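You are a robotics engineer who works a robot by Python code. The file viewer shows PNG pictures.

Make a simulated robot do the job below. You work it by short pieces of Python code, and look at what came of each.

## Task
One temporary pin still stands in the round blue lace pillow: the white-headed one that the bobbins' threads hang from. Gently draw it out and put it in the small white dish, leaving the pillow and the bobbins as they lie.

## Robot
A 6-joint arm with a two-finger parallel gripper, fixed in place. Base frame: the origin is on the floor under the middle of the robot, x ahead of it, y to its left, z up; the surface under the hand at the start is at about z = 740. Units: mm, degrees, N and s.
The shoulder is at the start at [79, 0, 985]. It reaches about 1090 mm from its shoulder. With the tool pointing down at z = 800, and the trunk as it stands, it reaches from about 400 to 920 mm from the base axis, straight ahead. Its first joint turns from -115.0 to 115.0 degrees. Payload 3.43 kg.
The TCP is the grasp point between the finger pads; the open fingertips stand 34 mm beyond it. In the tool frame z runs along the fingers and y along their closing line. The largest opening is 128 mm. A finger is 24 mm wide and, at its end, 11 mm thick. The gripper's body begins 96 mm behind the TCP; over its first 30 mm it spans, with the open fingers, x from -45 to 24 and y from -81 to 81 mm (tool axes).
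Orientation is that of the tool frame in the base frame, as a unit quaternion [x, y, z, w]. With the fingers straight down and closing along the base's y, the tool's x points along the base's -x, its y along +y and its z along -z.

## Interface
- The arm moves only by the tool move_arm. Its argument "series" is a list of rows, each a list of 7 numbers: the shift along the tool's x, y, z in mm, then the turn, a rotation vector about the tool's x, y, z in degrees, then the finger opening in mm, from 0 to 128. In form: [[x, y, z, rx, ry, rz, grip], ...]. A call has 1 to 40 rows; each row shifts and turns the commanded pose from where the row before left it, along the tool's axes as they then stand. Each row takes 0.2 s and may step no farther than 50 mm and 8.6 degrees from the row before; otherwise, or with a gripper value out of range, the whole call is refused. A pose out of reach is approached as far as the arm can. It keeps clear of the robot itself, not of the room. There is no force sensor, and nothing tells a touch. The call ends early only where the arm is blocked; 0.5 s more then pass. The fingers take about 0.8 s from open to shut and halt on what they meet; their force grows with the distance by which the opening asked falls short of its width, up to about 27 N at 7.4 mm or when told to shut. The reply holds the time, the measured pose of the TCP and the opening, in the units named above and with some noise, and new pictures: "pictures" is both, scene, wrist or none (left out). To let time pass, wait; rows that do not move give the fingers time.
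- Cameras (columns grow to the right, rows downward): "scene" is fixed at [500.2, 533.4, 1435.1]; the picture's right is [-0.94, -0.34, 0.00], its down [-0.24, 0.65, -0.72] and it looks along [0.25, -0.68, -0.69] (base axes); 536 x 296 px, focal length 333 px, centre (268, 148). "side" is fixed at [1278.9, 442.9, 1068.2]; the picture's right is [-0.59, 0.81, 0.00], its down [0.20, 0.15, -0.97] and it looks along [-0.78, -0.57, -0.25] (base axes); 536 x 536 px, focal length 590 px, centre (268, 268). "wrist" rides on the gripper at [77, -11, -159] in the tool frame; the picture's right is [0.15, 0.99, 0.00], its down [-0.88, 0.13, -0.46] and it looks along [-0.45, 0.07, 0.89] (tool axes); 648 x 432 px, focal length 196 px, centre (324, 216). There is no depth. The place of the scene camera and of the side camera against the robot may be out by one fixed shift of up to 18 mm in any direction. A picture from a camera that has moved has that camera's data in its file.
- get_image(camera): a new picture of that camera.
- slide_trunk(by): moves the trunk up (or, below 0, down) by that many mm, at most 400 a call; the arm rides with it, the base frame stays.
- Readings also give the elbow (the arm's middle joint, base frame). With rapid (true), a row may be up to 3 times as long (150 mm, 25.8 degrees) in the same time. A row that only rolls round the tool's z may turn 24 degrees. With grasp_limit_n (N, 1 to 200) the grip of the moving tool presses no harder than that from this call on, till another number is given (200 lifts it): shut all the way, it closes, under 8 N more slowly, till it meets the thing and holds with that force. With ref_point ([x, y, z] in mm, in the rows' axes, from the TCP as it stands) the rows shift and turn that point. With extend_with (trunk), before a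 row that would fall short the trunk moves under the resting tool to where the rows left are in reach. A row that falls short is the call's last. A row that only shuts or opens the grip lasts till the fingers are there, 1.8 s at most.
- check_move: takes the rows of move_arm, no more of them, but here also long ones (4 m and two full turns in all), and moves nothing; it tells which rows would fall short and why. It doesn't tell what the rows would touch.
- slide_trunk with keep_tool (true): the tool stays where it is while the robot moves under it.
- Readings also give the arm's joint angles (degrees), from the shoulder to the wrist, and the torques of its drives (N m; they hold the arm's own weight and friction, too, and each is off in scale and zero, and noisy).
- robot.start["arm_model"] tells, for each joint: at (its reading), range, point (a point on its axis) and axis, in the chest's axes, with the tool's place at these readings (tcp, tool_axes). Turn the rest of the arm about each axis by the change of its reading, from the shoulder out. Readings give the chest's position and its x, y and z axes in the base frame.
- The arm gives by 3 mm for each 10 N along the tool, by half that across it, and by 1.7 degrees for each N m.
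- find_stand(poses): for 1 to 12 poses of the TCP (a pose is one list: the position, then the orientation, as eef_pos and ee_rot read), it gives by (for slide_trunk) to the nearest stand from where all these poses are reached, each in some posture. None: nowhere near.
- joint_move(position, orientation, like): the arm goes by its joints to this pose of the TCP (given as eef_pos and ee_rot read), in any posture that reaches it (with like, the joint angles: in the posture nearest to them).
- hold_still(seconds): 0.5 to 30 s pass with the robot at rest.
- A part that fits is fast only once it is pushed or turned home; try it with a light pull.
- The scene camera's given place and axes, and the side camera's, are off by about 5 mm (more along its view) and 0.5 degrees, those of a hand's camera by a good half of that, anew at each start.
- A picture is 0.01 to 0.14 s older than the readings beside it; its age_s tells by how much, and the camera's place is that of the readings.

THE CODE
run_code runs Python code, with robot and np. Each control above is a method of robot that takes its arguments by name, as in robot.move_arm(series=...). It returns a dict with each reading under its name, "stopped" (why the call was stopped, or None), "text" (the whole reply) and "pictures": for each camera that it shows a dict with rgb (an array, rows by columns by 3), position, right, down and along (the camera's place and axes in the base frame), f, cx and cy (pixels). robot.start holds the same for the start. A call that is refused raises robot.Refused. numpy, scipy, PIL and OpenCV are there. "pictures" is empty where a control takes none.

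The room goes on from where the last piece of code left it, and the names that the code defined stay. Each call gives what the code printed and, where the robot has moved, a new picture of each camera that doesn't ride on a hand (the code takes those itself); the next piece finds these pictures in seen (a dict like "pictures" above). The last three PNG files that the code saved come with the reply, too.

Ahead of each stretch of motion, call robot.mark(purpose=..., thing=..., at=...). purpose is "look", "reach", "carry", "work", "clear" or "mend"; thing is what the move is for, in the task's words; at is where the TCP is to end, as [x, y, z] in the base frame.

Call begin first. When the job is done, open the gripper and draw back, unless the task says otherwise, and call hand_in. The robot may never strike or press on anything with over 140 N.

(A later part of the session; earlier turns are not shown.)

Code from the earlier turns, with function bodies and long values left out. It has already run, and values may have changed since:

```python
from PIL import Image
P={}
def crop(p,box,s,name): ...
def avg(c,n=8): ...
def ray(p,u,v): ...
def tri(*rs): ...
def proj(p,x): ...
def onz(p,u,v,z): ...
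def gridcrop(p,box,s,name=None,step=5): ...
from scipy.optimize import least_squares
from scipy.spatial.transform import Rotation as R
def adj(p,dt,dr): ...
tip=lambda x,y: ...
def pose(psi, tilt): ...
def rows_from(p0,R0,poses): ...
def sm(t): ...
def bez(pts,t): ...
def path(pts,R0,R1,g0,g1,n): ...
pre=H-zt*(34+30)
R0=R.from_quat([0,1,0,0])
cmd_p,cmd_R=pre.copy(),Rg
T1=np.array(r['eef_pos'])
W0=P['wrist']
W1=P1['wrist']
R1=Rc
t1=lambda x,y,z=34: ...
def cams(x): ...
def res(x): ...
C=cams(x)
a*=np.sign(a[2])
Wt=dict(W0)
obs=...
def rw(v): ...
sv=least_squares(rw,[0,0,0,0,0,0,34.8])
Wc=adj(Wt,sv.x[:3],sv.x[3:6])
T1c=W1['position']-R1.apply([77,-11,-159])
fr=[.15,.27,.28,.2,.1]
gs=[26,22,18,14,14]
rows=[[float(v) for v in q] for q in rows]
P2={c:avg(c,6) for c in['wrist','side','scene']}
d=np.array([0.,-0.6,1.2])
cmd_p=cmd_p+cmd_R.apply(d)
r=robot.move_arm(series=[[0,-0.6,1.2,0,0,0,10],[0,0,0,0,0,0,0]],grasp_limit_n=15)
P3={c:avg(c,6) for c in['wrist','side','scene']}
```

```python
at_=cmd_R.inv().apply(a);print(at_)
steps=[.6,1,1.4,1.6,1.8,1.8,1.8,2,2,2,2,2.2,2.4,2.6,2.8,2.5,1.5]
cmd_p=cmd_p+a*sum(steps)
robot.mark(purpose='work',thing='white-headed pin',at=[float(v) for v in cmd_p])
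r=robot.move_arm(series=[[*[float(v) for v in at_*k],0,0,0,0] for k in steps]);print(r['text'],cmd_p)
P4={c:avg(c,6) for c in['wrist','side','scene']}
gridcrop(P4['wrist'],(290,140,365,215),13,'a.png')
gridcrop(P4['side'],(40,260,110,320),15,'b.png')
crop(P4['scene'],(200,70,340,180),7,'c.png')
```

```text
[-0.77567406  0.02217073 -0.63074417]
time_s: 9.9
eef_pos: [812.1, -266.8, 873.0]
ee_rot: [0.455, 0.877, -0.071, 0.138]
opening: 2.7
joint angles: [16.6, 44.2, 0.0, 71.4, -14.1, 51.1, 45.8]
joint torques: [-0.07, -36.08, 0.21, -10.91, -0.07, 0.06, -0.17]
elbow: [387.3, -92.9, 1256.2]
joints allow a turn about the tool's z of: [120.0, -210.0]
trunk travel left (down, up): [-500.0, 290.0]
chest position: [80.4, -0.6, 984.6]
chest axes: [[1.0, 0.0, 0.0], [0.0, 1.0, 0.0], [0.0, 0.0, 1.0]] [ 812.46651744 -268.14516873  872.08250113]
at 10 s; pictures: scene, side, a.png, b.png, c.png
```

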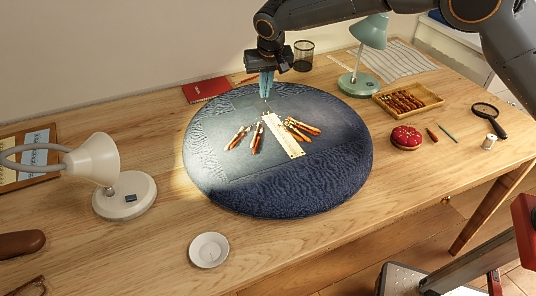

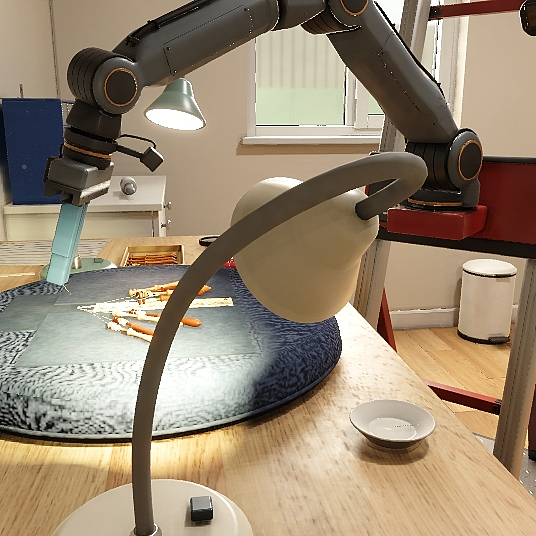

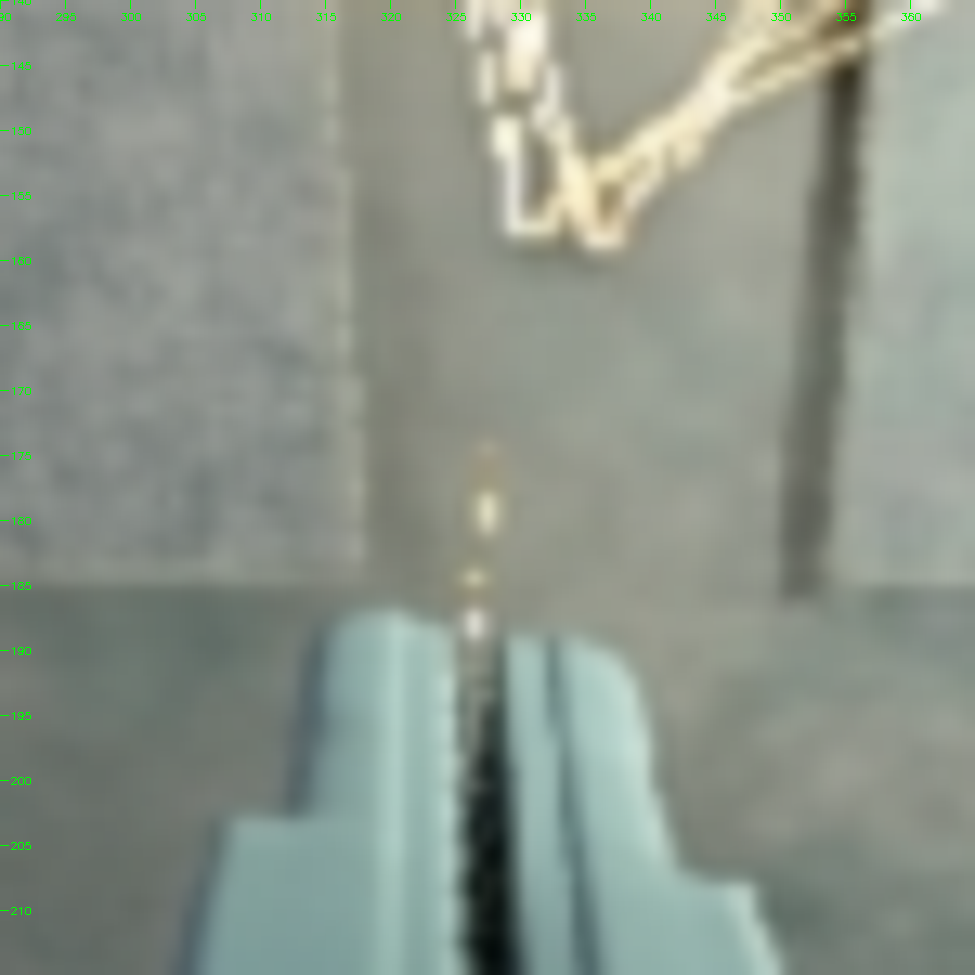

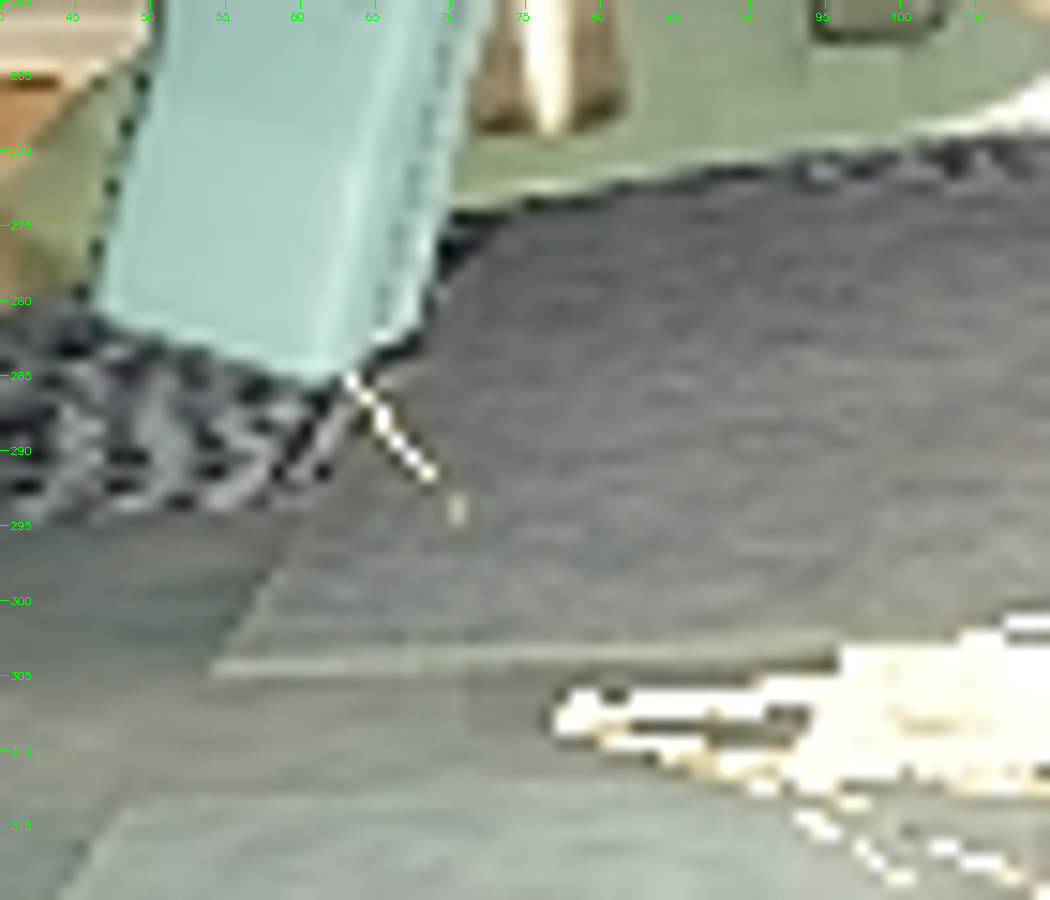

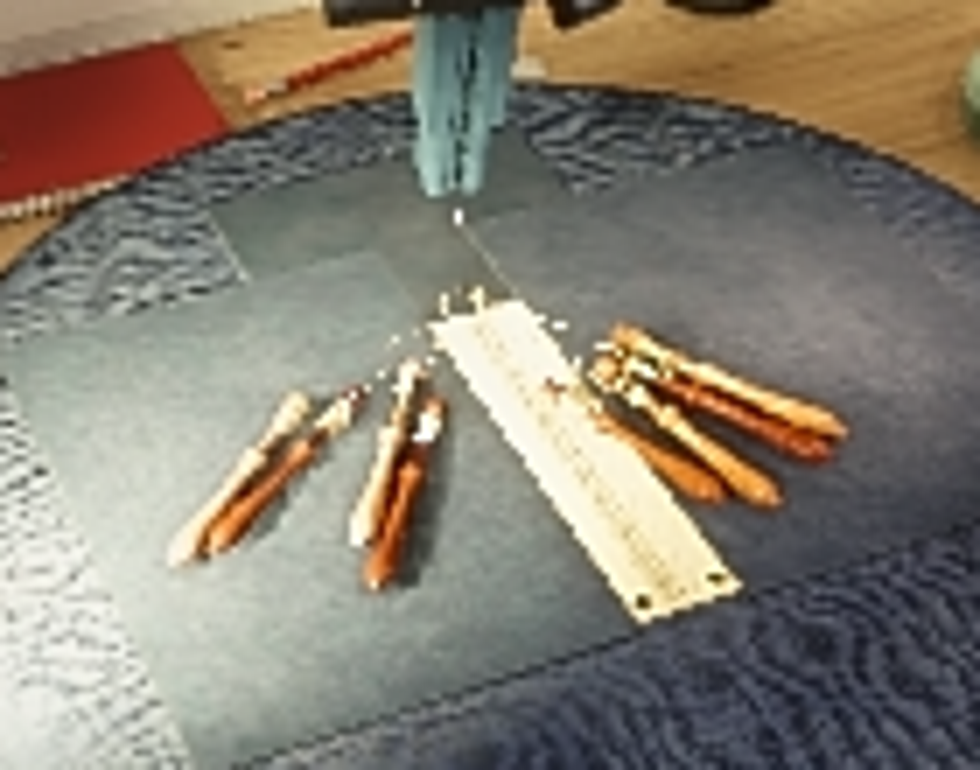

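```python
head_t=np.array([-1.5,0,27.]);tip_t=head_t-at_*32.5
print('tip pred',proj(C['side'],np.array(r['eef_pos'])+cmd_R.apply(tip_t)),proj(Wc,tip_t))
D=np.array([763.2,215.8,745.8])
print('old pin',onz(C['scene'],210.4,253.3,747),onz(C['scene'],212.7,261,748),onz(C['side'],395,426.5,747),onz(C['side'],417,424.5,748))
for u,v in[(198.7,253),(221.1,250.5),(211,241.7),(208.5,262.3)]:print('floor edge',(onz(C['scene'],u,v,746)-D).round(1))
for u,v in[(188.9,251.5),(229.5,248),(211.5,231.7),(206.5,268.2)]:print('rim',(onz(C['scene'],u,v,757)-D).round(1))
Rp=pose(-75,-15);l=np.array([np.cos(np.radians(-75)),np.sin(np.radians(-75)),0]);yv=Rp.as_matrix()[:,1]
hd=D+l*12+yv*3+[0,0,16]
Tp=hd-Rp.apply(head_t);print(Tp,'tip',Tp+Rp.apply(tip_t)-D,'corner',Tp+Rp.apply([-12,0,34])-D)
hov=Tp+[0,0,22]
pp=path([cmd_p,cmd_p+[-5,20,75],hov+[0,-20,150],hov],cmd_R,Rp,0,0,24)
rows=rows_from(cmd_p,cmd_R,pp)
for q,Rq,_ in pp:print(q.round(0),(q+Rq.apply(tip_t)).round(0))
print(np.linalg.norm(np.array(rows)[:,:3],axis=1).round(0))
print(robot.check_move(series=rows)['text'])
```

```text
tip pred [ 71.38854514 295.32680875] [327.69817468 173.48945222]
old pin [760.42388989 218.18792656 747.        ] [746.83691566 233.39859341 748.        ] [757.9676751  216.57431325 747.        ] [742.16436518 234.45993879 748.        ]
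floor edge [22.5 10.3  0.2]
floor edge [-21.9 -12.6   0.2]
floor edge [  9.7 -24.6   0.2]
floor edge [-8.4 22.6  0.2]
rim [40.2 19.5 11.2]
rim [-40.5 -19.3  11.2]
rim [ 16.4 -42.9  11.2]
rim [-14.6  40.8  11.2]
[770.63726307 199.63486627 788.26822588] tip [-2.36792726 17.64434882  2.72398182] corner [  8.15969493 -18.86128615   6.52091924]
[ 812. -268.  873.] [ 807. -262.  821.]
[ 812. -266.  876.] [ 807. -260.  824.]
[ 812. -263.  881.] [ 806. -256.  829.]
[ 811. -257.  888.] [ 805. -249.  836.]
[ 810. -247.  895.] [ 803. -238.  843.]
[ 808. -232.  902.] [ 801. -221.  851.]
[ 806. -211.  910.] [ 799. -199.  858.]
[ 803. -185.  916.] [ 796. -171.  865.]
[ 800. -153.  921.] [ 792. -137.  871.]
[ 797. -116.  925.] [789. -99. 875.]
[793. -76. 927.] [785. -57. 878.]
[790. -34. 926.] [781. -14. 877.]
[786.   7. 922.] [777.  30. 875.]
[783.  47. 916.] [773.  71. 869.]
[780.  84. 907.] [770. 110. 861.]
[777. 116. 896.] [767. 143. 851.]
[775. 143. 883.] [765. 171. 839.]
[773. 164. 869.] [763. 193. 826.]
[772. 179. 855.] [762. 210. 813.]
[771. 189. 841.] [761. 221. 800.]
[771. 195. 829.] [761. 228. 788.]
[771. 198. 819.] [761. 231. 779.]
[771. 199. 813.] [761. 233. 773.]
[771. 200. 810.] [761. 233. 771.]
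[ 1.  3.  6.  9. 12. 17. 22. 28. 33. 37. 40. 42. 42. 41. 38. 34. 30. 25.
 21. 17. 14. 10.  7.  2.]
every row is in reach
at 10 s; pictures: scene, side
```

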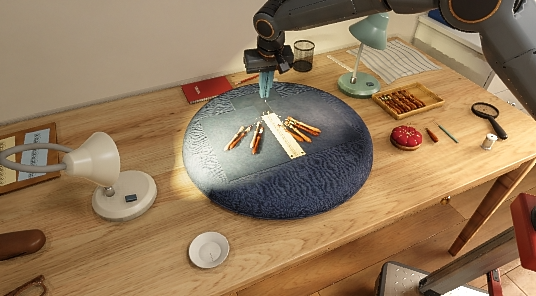

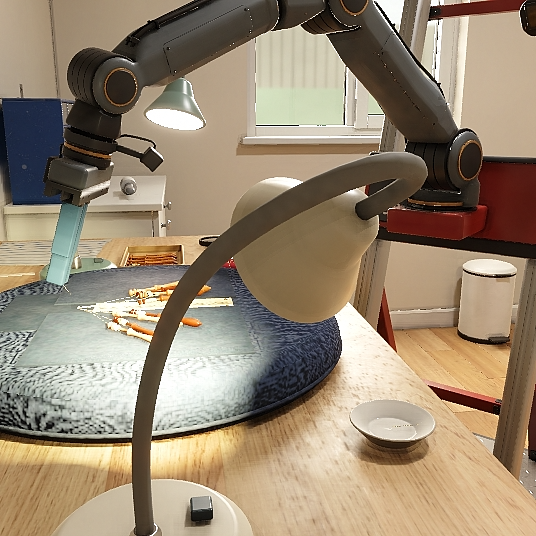

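```python
robot.mark(purpose='carry',thing='white-headed pin to the small white dish',at=[float(v) for v in hov])
r=robot.move_arm(series=rows);print(r['text'],hov)
cmd_p,cmd_R=hov.copy(),Rp
P5={c:avg(c,6) for c in['wrist','side','scene']}
gridcrop(P5['wrist'],(265,125,395,235),8,'a.png')
gridcrop(P5['side'],(335,360,445,460),10,'b.png')
gridcrop(P5['scene'],(180,215,240,278),16,'c.png')
```

```text
time_s: 15.1
eef_pos: [769.2, 200.0, 811.9]
ee_rot: [0.602, 0.788, 0.08, -0.104]
opening: 2.7
joint angles: [-10.9, 48.1, 0.0, 72.9, 17.2, 61.3, 77.0]
joint torques: [-0.35, -36.83, -0.39, -10.17, 0.45, 0.5, -0.12]
elbow: [414.1, 63.8, 1233.3]
joints allow a turn about the tool's z of: [90.0, -250.0]
trunk travel left (down, up): [-500.0, 290.0]
chest position: [80.4, -0.5, 984.6]
chest axes: [[1.0, 0.0, -0.0001], [0.0, 1.0, -0.0001], [0.0001, 0.0001, 1.0]] [770.63726307 199.63486627 810.26822588]
at 15 s; pictures: scene, side, a.png, b.png, c.png
```

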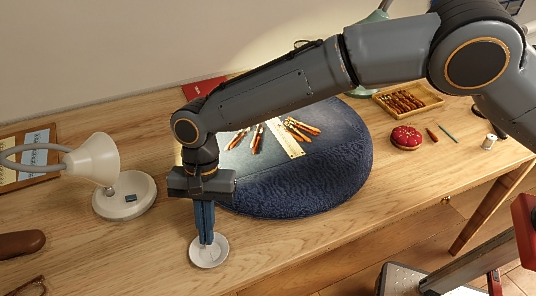

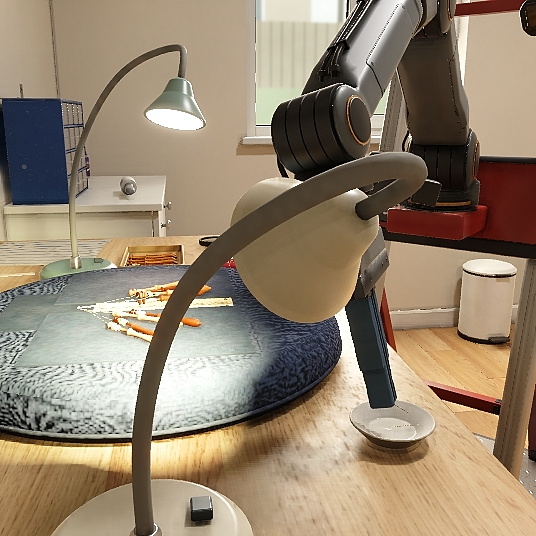

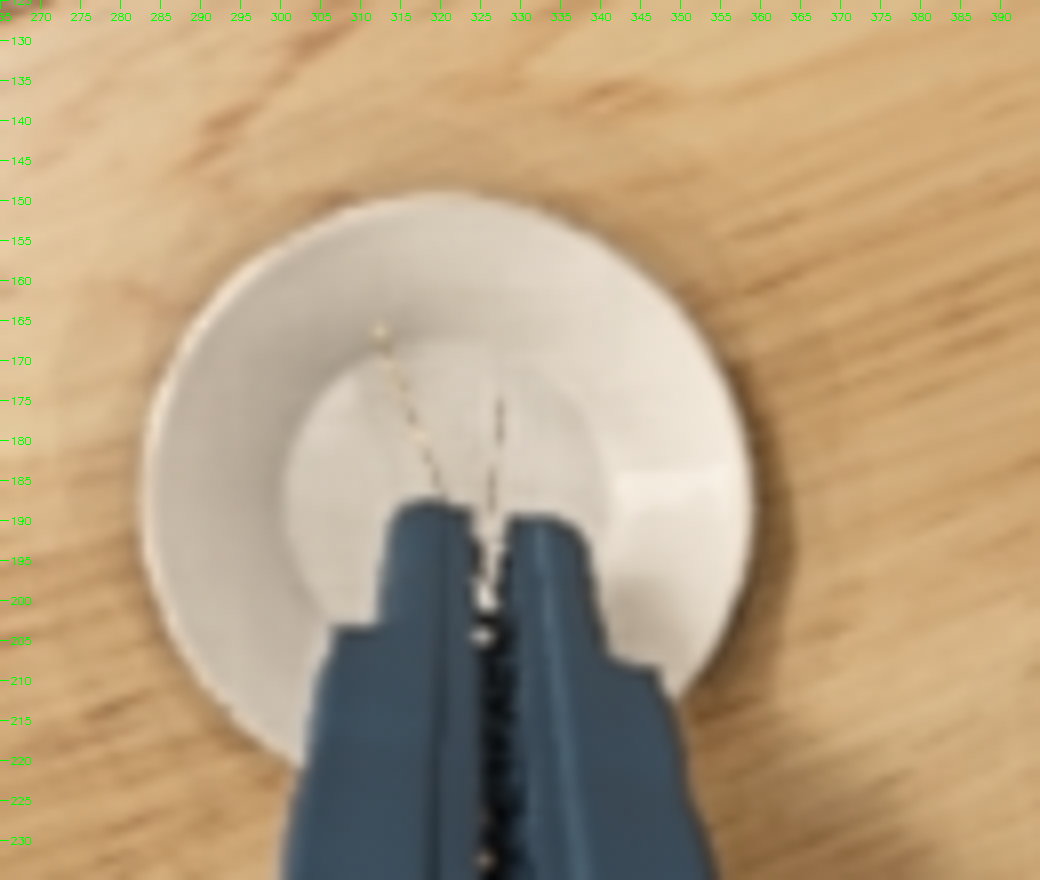

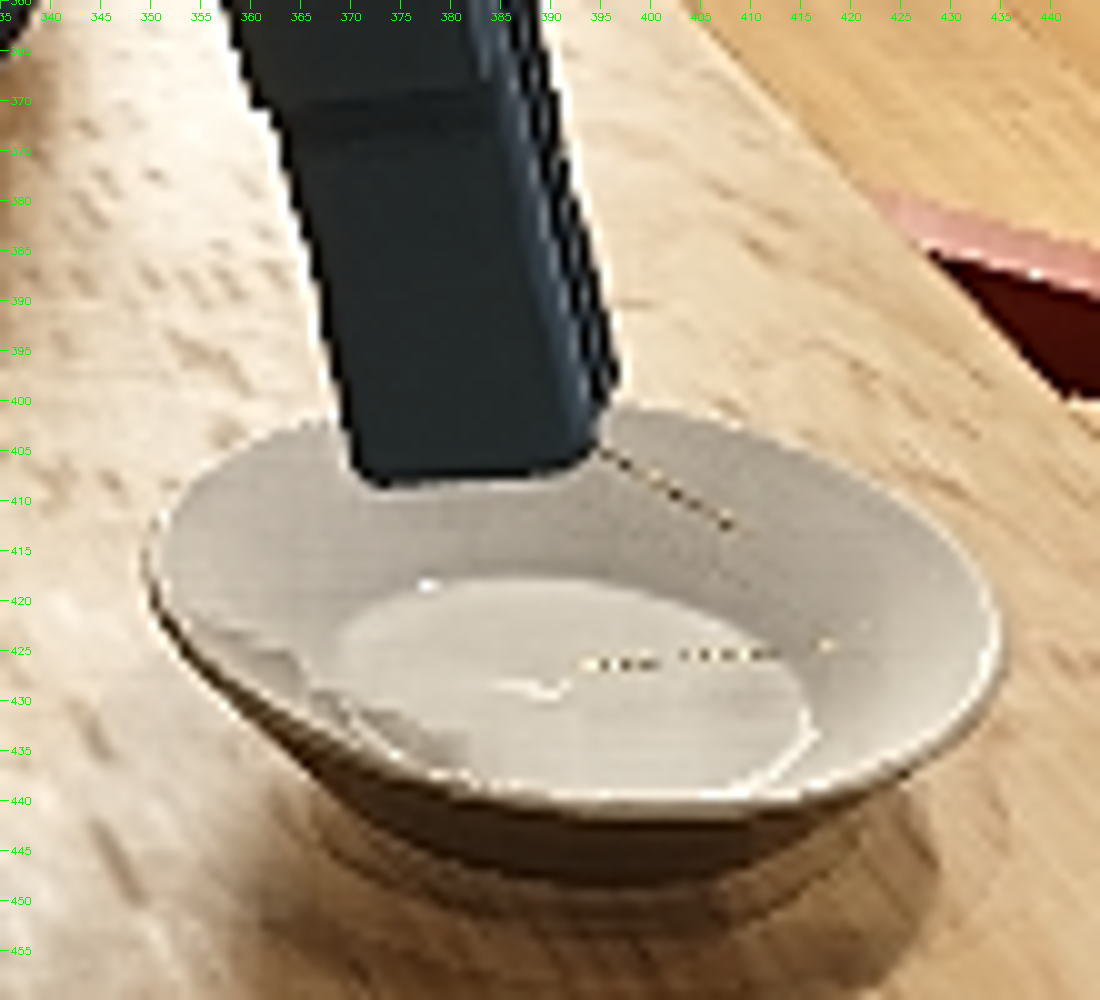

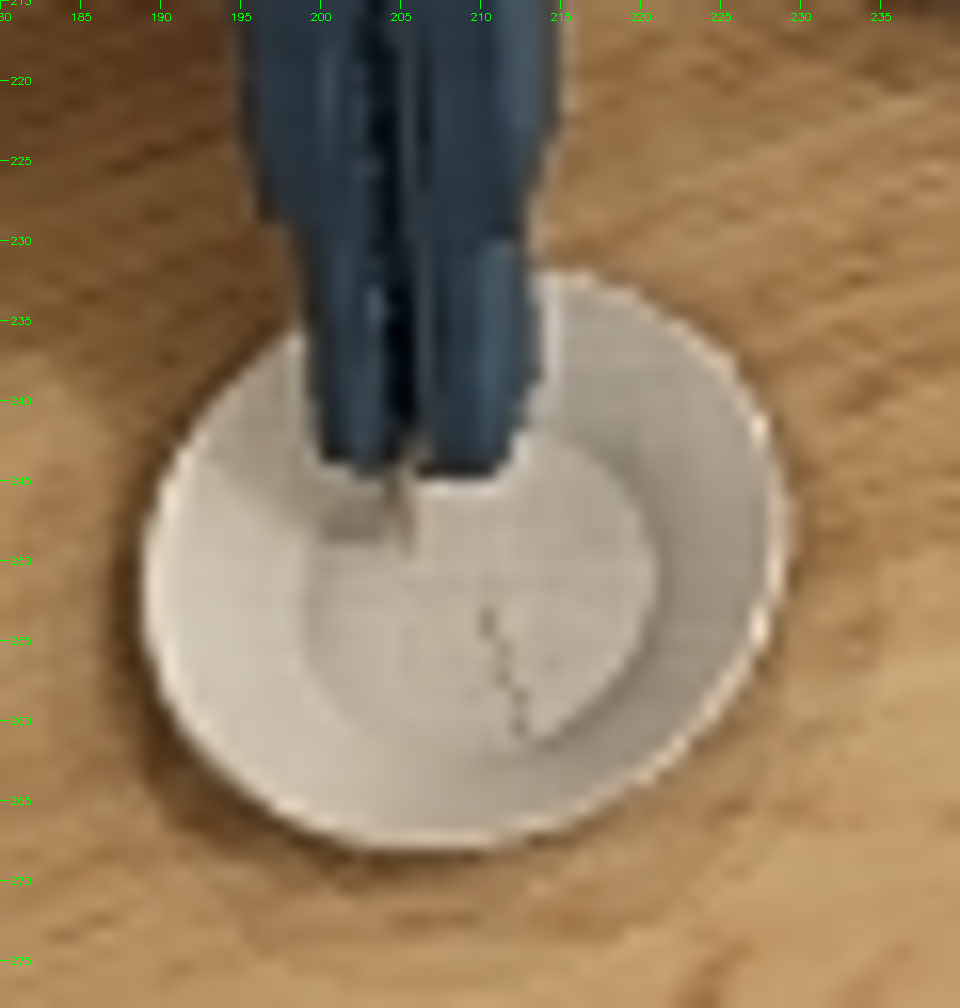

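```python
T5=np.array(r['eef_pos']);R5=R.from_quat(r['ee_rot'])
w5=dict(Wc);w5['position']=T5+R5.apply(Wc['position'])
for k in('right','down','along'):w5[k]=R5.apply(Wc[k])
print('floor',tri(ray(w5,320.9,187.3),ray(C['side'],392.3,429.5)),tri(ray(w5,320.9,187.3),ray(C['side'],392.3,429.5),ray(C['scene'],209.9,252)))
print('old pin head',tri(ray(w5,312.5,166.3),ray(C['side'],417.5,424.5)))
print('tip',tri(ray(w5,327.6,173.8),ray(C['side'],409.5,413.3)),T5+R5.apply(tip_t))
print('corner',proj(C['side'],T5+R5.apply([-12,11,34])),proj(C['side'],T5+R5.apply([12,11,34])))
```

```text
floor (array([760.01710497, 215.32072822, 743.86875495]), [np.float64(0.6666937375894525), np.float64(0.6666937375893934)]) (array([761.66139067, 215.62907244, 745.5719013 ]), [np.float64(2.0057576717737184), np.float64(0.7158838438204536), np.float64(1.7162656164014816)])
old pin head (array([740.76806817, 234.63578247, 747.41165795]), [np.float64(0.14503183256384253), np.float64(0.14503183256381347)])
tip (array([759.71910628, 232.99760257, 768.15513992]), [np.float64(0.5990267919850029), np.float64(0.5990267919849545)]) [759.27467175 233.82762672 772.20104117]
corner [372.44525576 405.54415183] [395.39255968 403.6860271 ]
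at 15 s; pictures: none, as the robot has not moved
```

```python
dv=np.array([1.,0,-22]);d=cmd_R.inv().apply(dv);cmd_p=cmd_p+dv
robot.mark(purpose='carry',thing='white-headed pin into the small white dish',at=[float(v) for v in cmd_p])
r=robot.move_arm(series=[[*[float(v) for v in d*k],0,0,0,0] for k in[.14,.24,.25,.19,.12,.06]]);print(r['text'],cmd_p)
P6={c:avg(c,6) for c in['wrist','side']}
gridcrop(P6['wrist'],(265,135,395,245),8,'a.png')
gridcrop(P6['side'],(335,370,445,460),10,'b.png')
```

```text
time_s: 16.7
eef_pos: [770.3, 199.7, 789.3]
ee_rot: [0.602, 0.788, 0.08, -0.104]
opening: 2.7
joint angles: [-10.9, 49.7, 0.0, 73.2, 17.5, 59.5, 76.4]
joint torques: [-0.6, -36.72, -0.28, -10.73, 0.58, 0.37, -0.14]
elbow: [417.5, 68.4, 1225.5]
joints allow a turn about the tool's z of: [90.0, -250.0]
trunk travel left (down, up): [-500.0, 290.0]
chest position: [80.4, -0.5, 984.6]
chest axes: [[1.0, 0.0, -0.0001], [0.0, 1.0, -0.0001], [0.0001, 0.0001, 1.0]] [771.63726307 199.63486627 788.26822588]
at 17 s; pictures: scene, side, a.png, b.png
```

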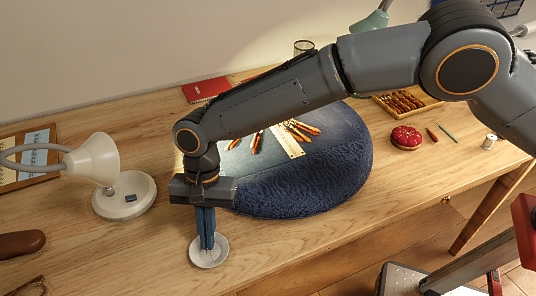

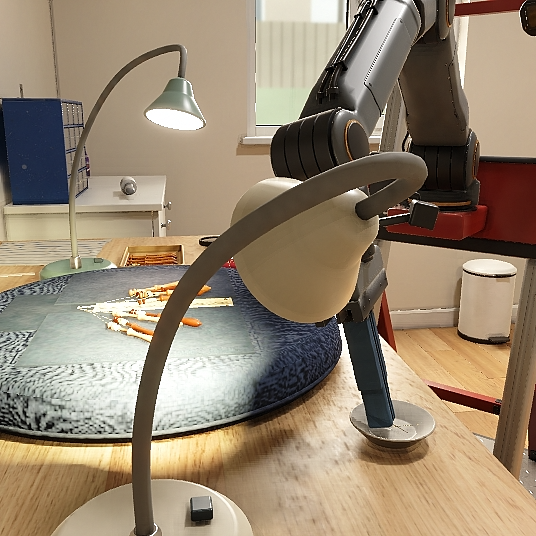

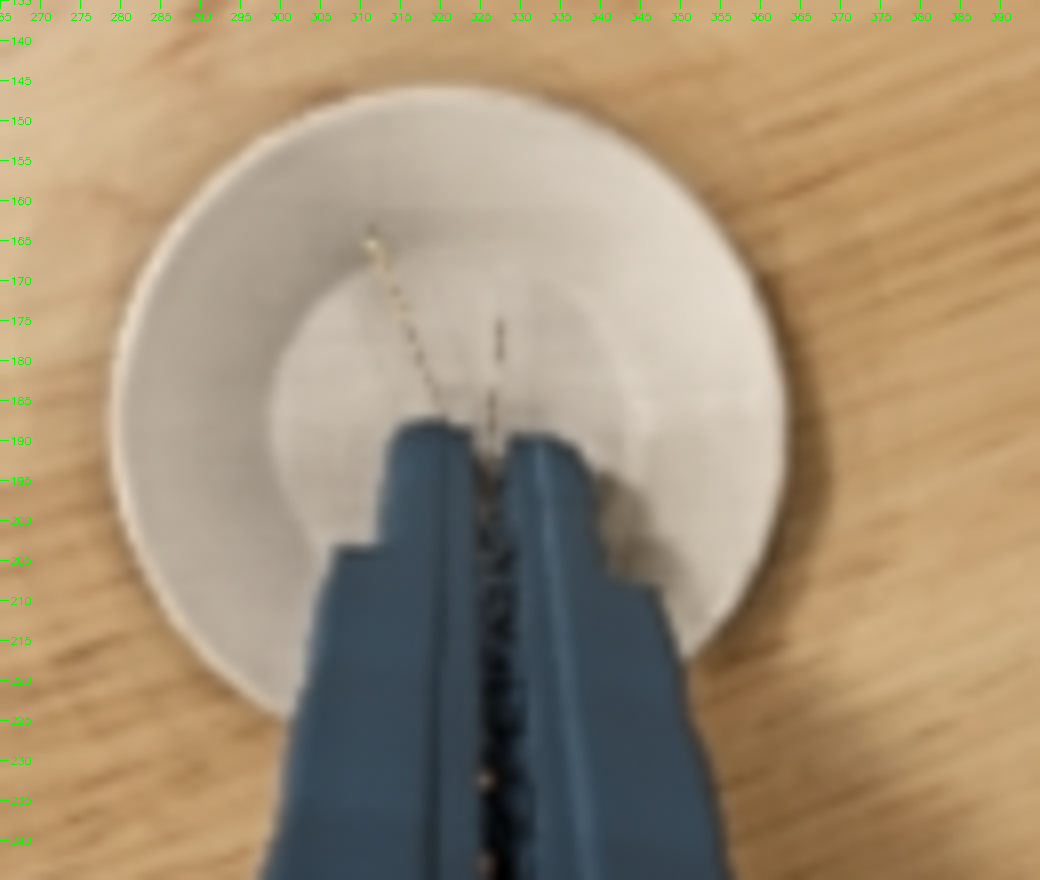

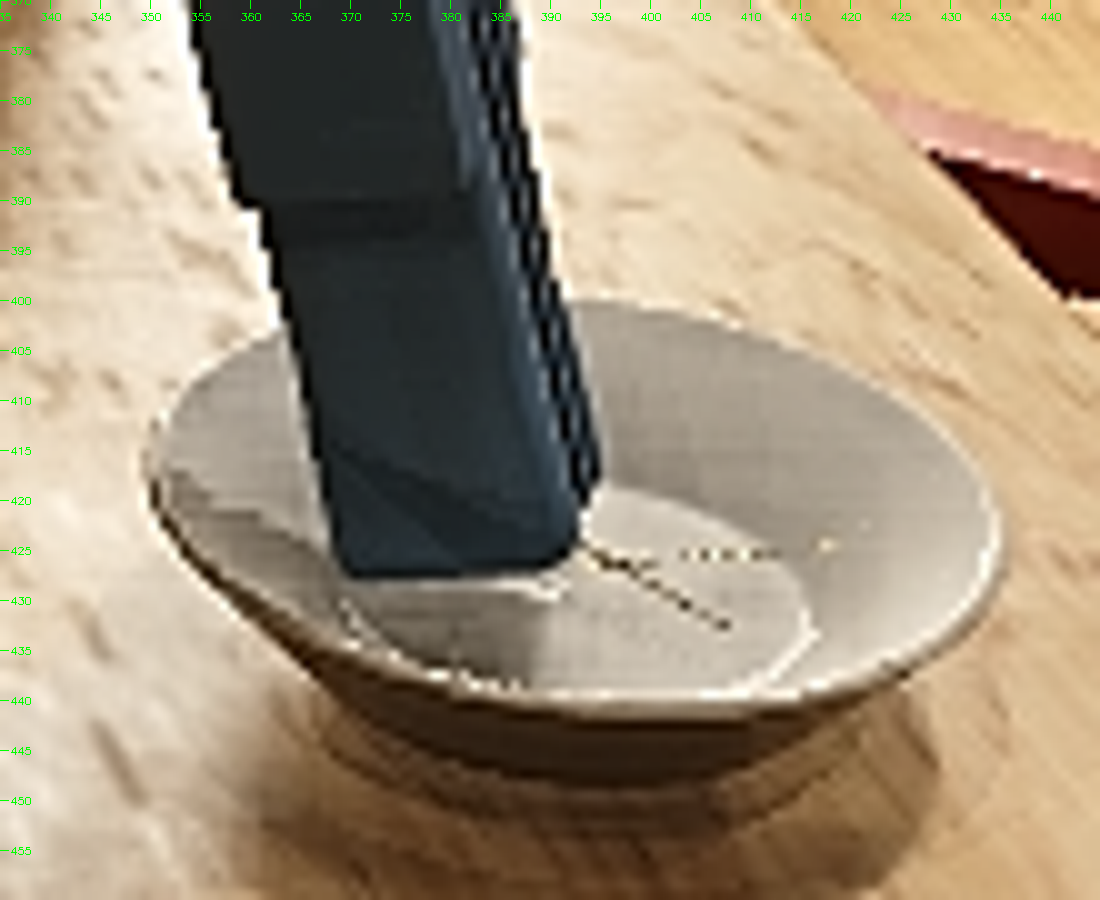

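```python
robot.mark(purpose='clear',thing='white-headed pin in the small white dish',at=[float(v) for v in cmd_p])
r=robot.move_arm(series=[[0,0,0,0,0,0,13],[0,0,0,0,0,0,13]]);print(r['text'])
P7={c:avg(c,6) for c in['wrist','side']}
gridcrop(P7['wrist'],(265,135,395,245),8,'a.png')
gridcrop(P7['side'],(335,370,445,460),10,'b.png')
```

```text
time_s: 17.7
eef_pos: [770.4, 199.7, 789.2]
ee_rot: [0.603, 0.787, 0.08, -0.104]
opening: 12.9
joint angles: [-10.9, 49.7, 0.0, 73.2, 17.5, 59.5, 76.4]
joint torques: [-0.35, -37.02, 0.83, -9.95, 0.53, 0.34, -0.11]
elbow: [418.3, 65.6, 1225.4]
joints allow a turn about the tool's z of: [90.0, -250.0]
trunk travel left (down, up): [-500.0, 290.0]
chest position: [80.4, -0.6, 984.6]
chest axes: [[1.0, 0.0, -0.0001], [0.0, 1.0, -0.0001], [0.0001, 0.0001, 1.0]]
at 18 s; pictures: scene, side, a.png, b.png
```

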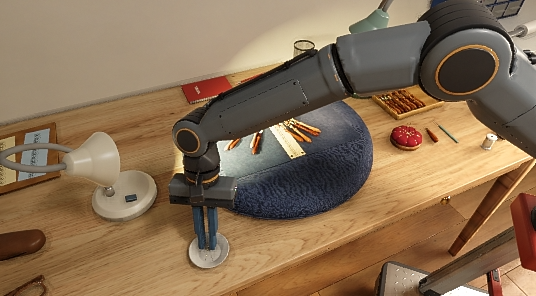

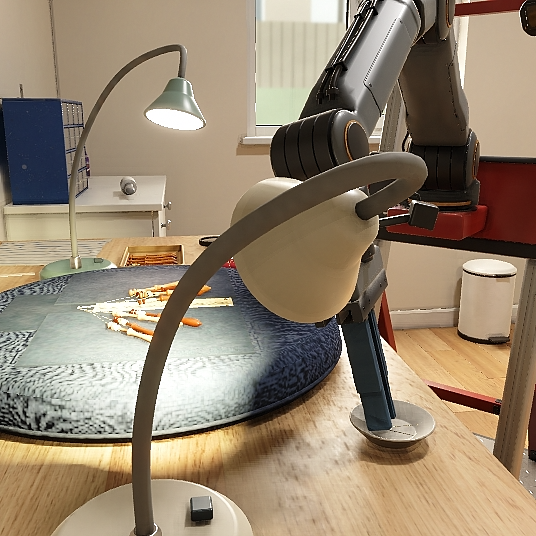

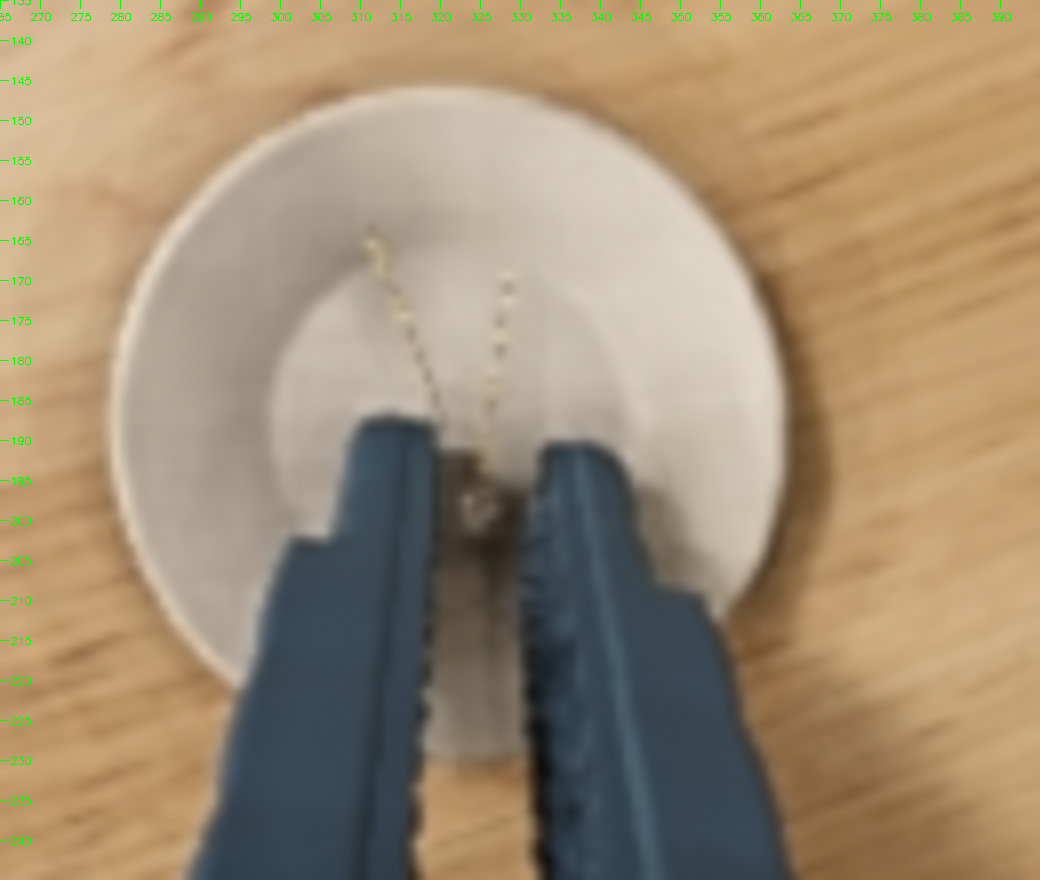

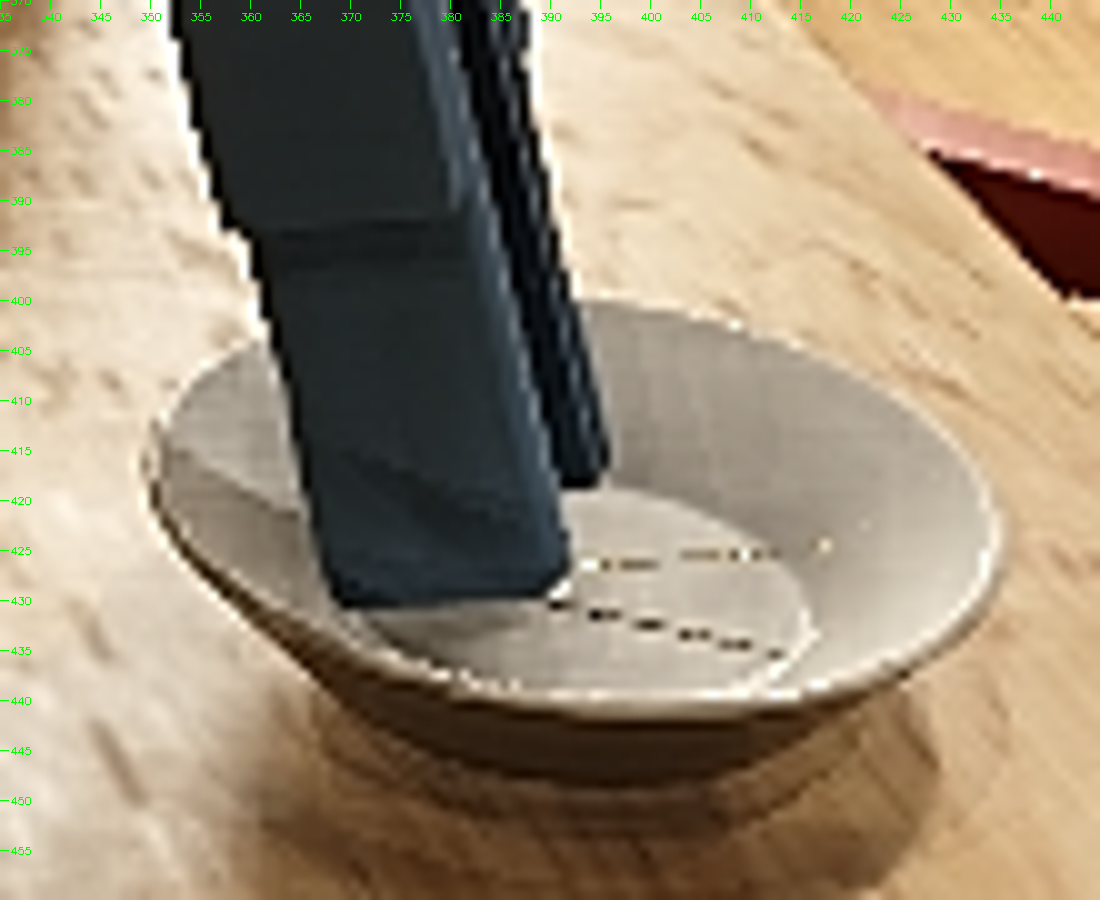

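```python
end=np.array([700,190,930.]);Re=pose(-70,0)
pp=path([cmd_p,cmd_p+[0,-5,90],end],cmd_R,Re,13,13,10)
gs=[13,13,13,25,42,59,74,87,96,100]
pp=[(q,Rq,g_) for (q,Rq,_),g_ in zip(pp,gs)]
rows=rows_from(cmd_p,cmd_R,pp)
robot.mark(purpose='clear',thing='small white dish',at=[float(v) for v in end])
r=robot.move_arm(series=rows);print(r['text'])
P8={c:avg(c,6) for c in['wrist','side','scene']}
a_=gridcrop(P['side'],(40,270,260,350),5,step=20);b_=gridcrop(P8['side'],(40,270,260,350),5,step=20)
Image.fromarray(np.vstack([a_,b_])).save('a.png')
gridcrop(P8['side'],(335,380,445,460),10,'b.png')
crop(P8['wrist'],(0,0,648,432),2,'c.png')
```

```text
time_s: 20.1
eef_pos: [699.7, 189.7, 930.5]
ee_rot: [0.575, 0.818, 0.0, -0.002]
opening: 100.5
joint angles: [-17.1, 31.1, 0.0, 84.1, 0.0, 64.9, 87.3]
joint torques: [-0.41, -30.24, 0.34, -10.64, 0.2, 0.3, -0.1]
elbow: [319.1, 72.4, 1322.5]
joints allow a turn about the tool's z of: [80.0, -260.0]
trunk travel left (down, up): [-500.0, 290.0]
chest position: [80.4, -0.6, 984.6]
chest axes: [[1.0, 0.0, -0.0001], [0.0, 1.0, 0.0], [0.0001, 0.0, 1.0]]
at 20 s; pictures: scene, side, a.png, b.png, c.png
```

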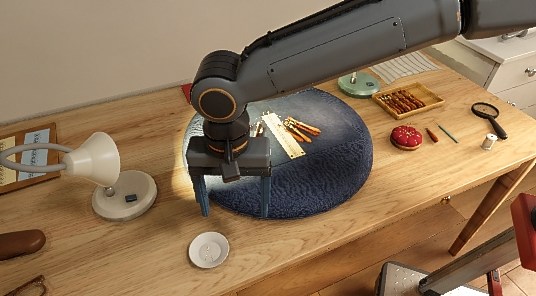

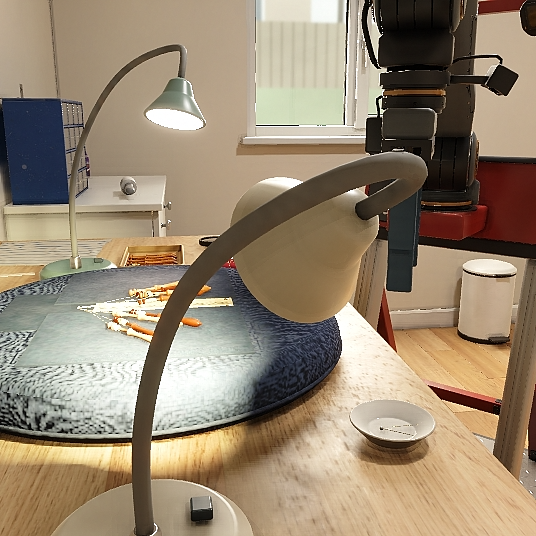

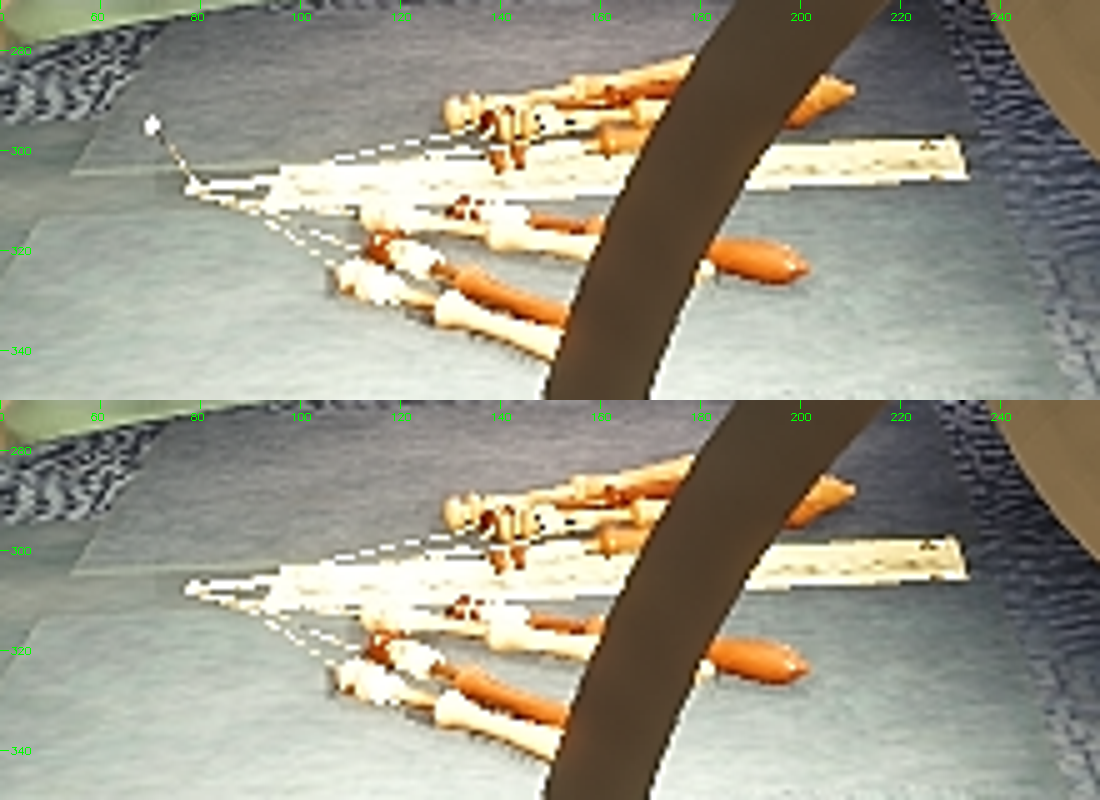

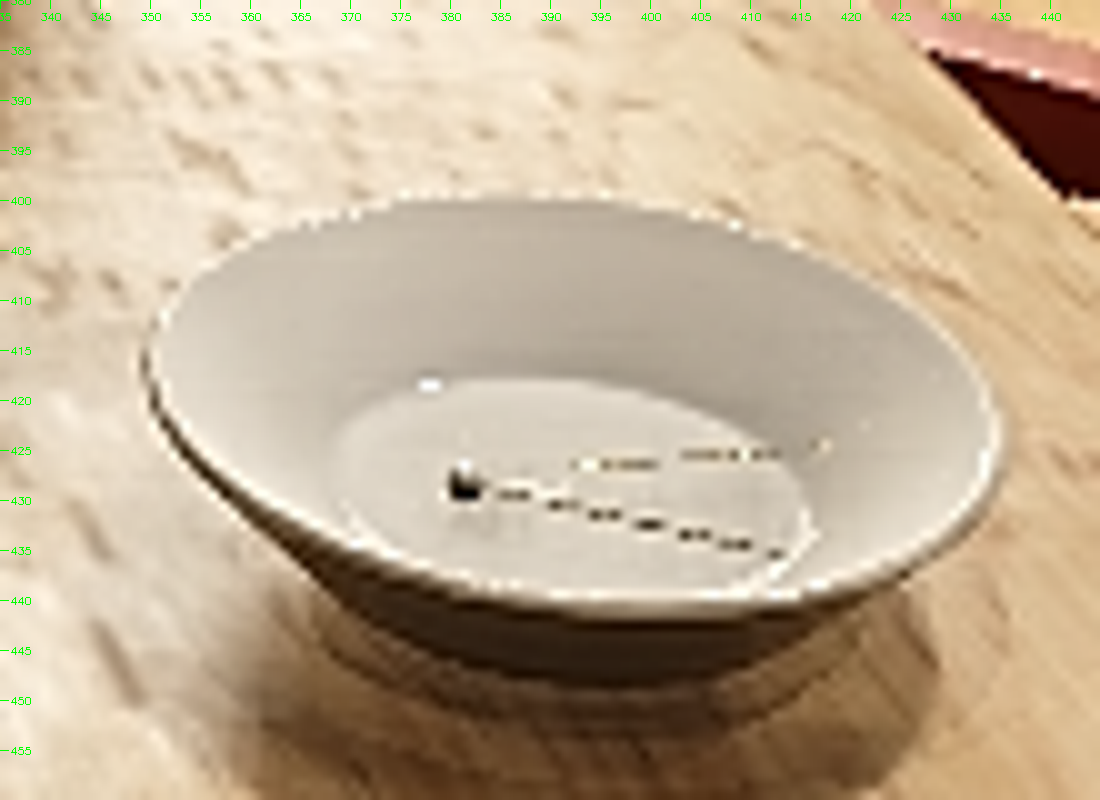

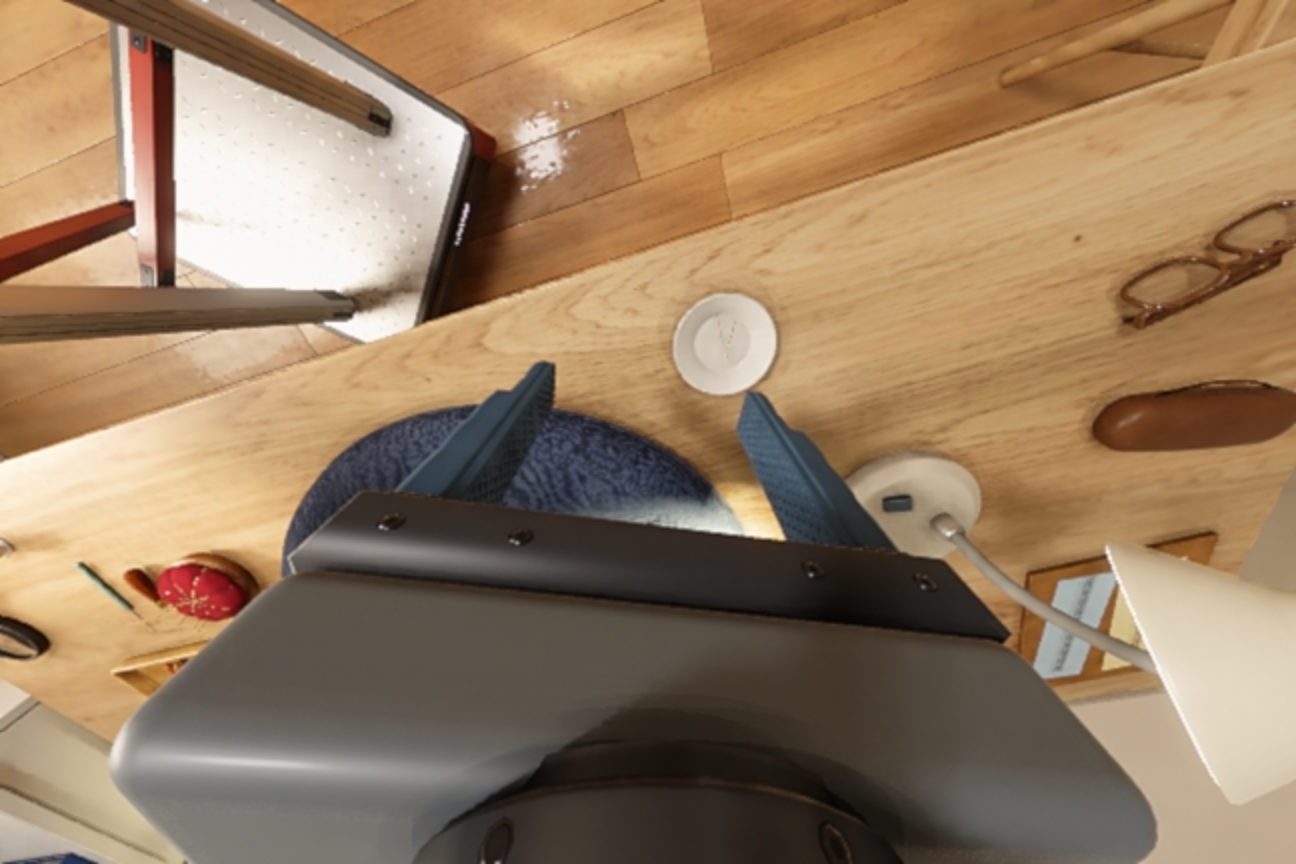

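Request:
hand_in()

```text
Handed in.
```

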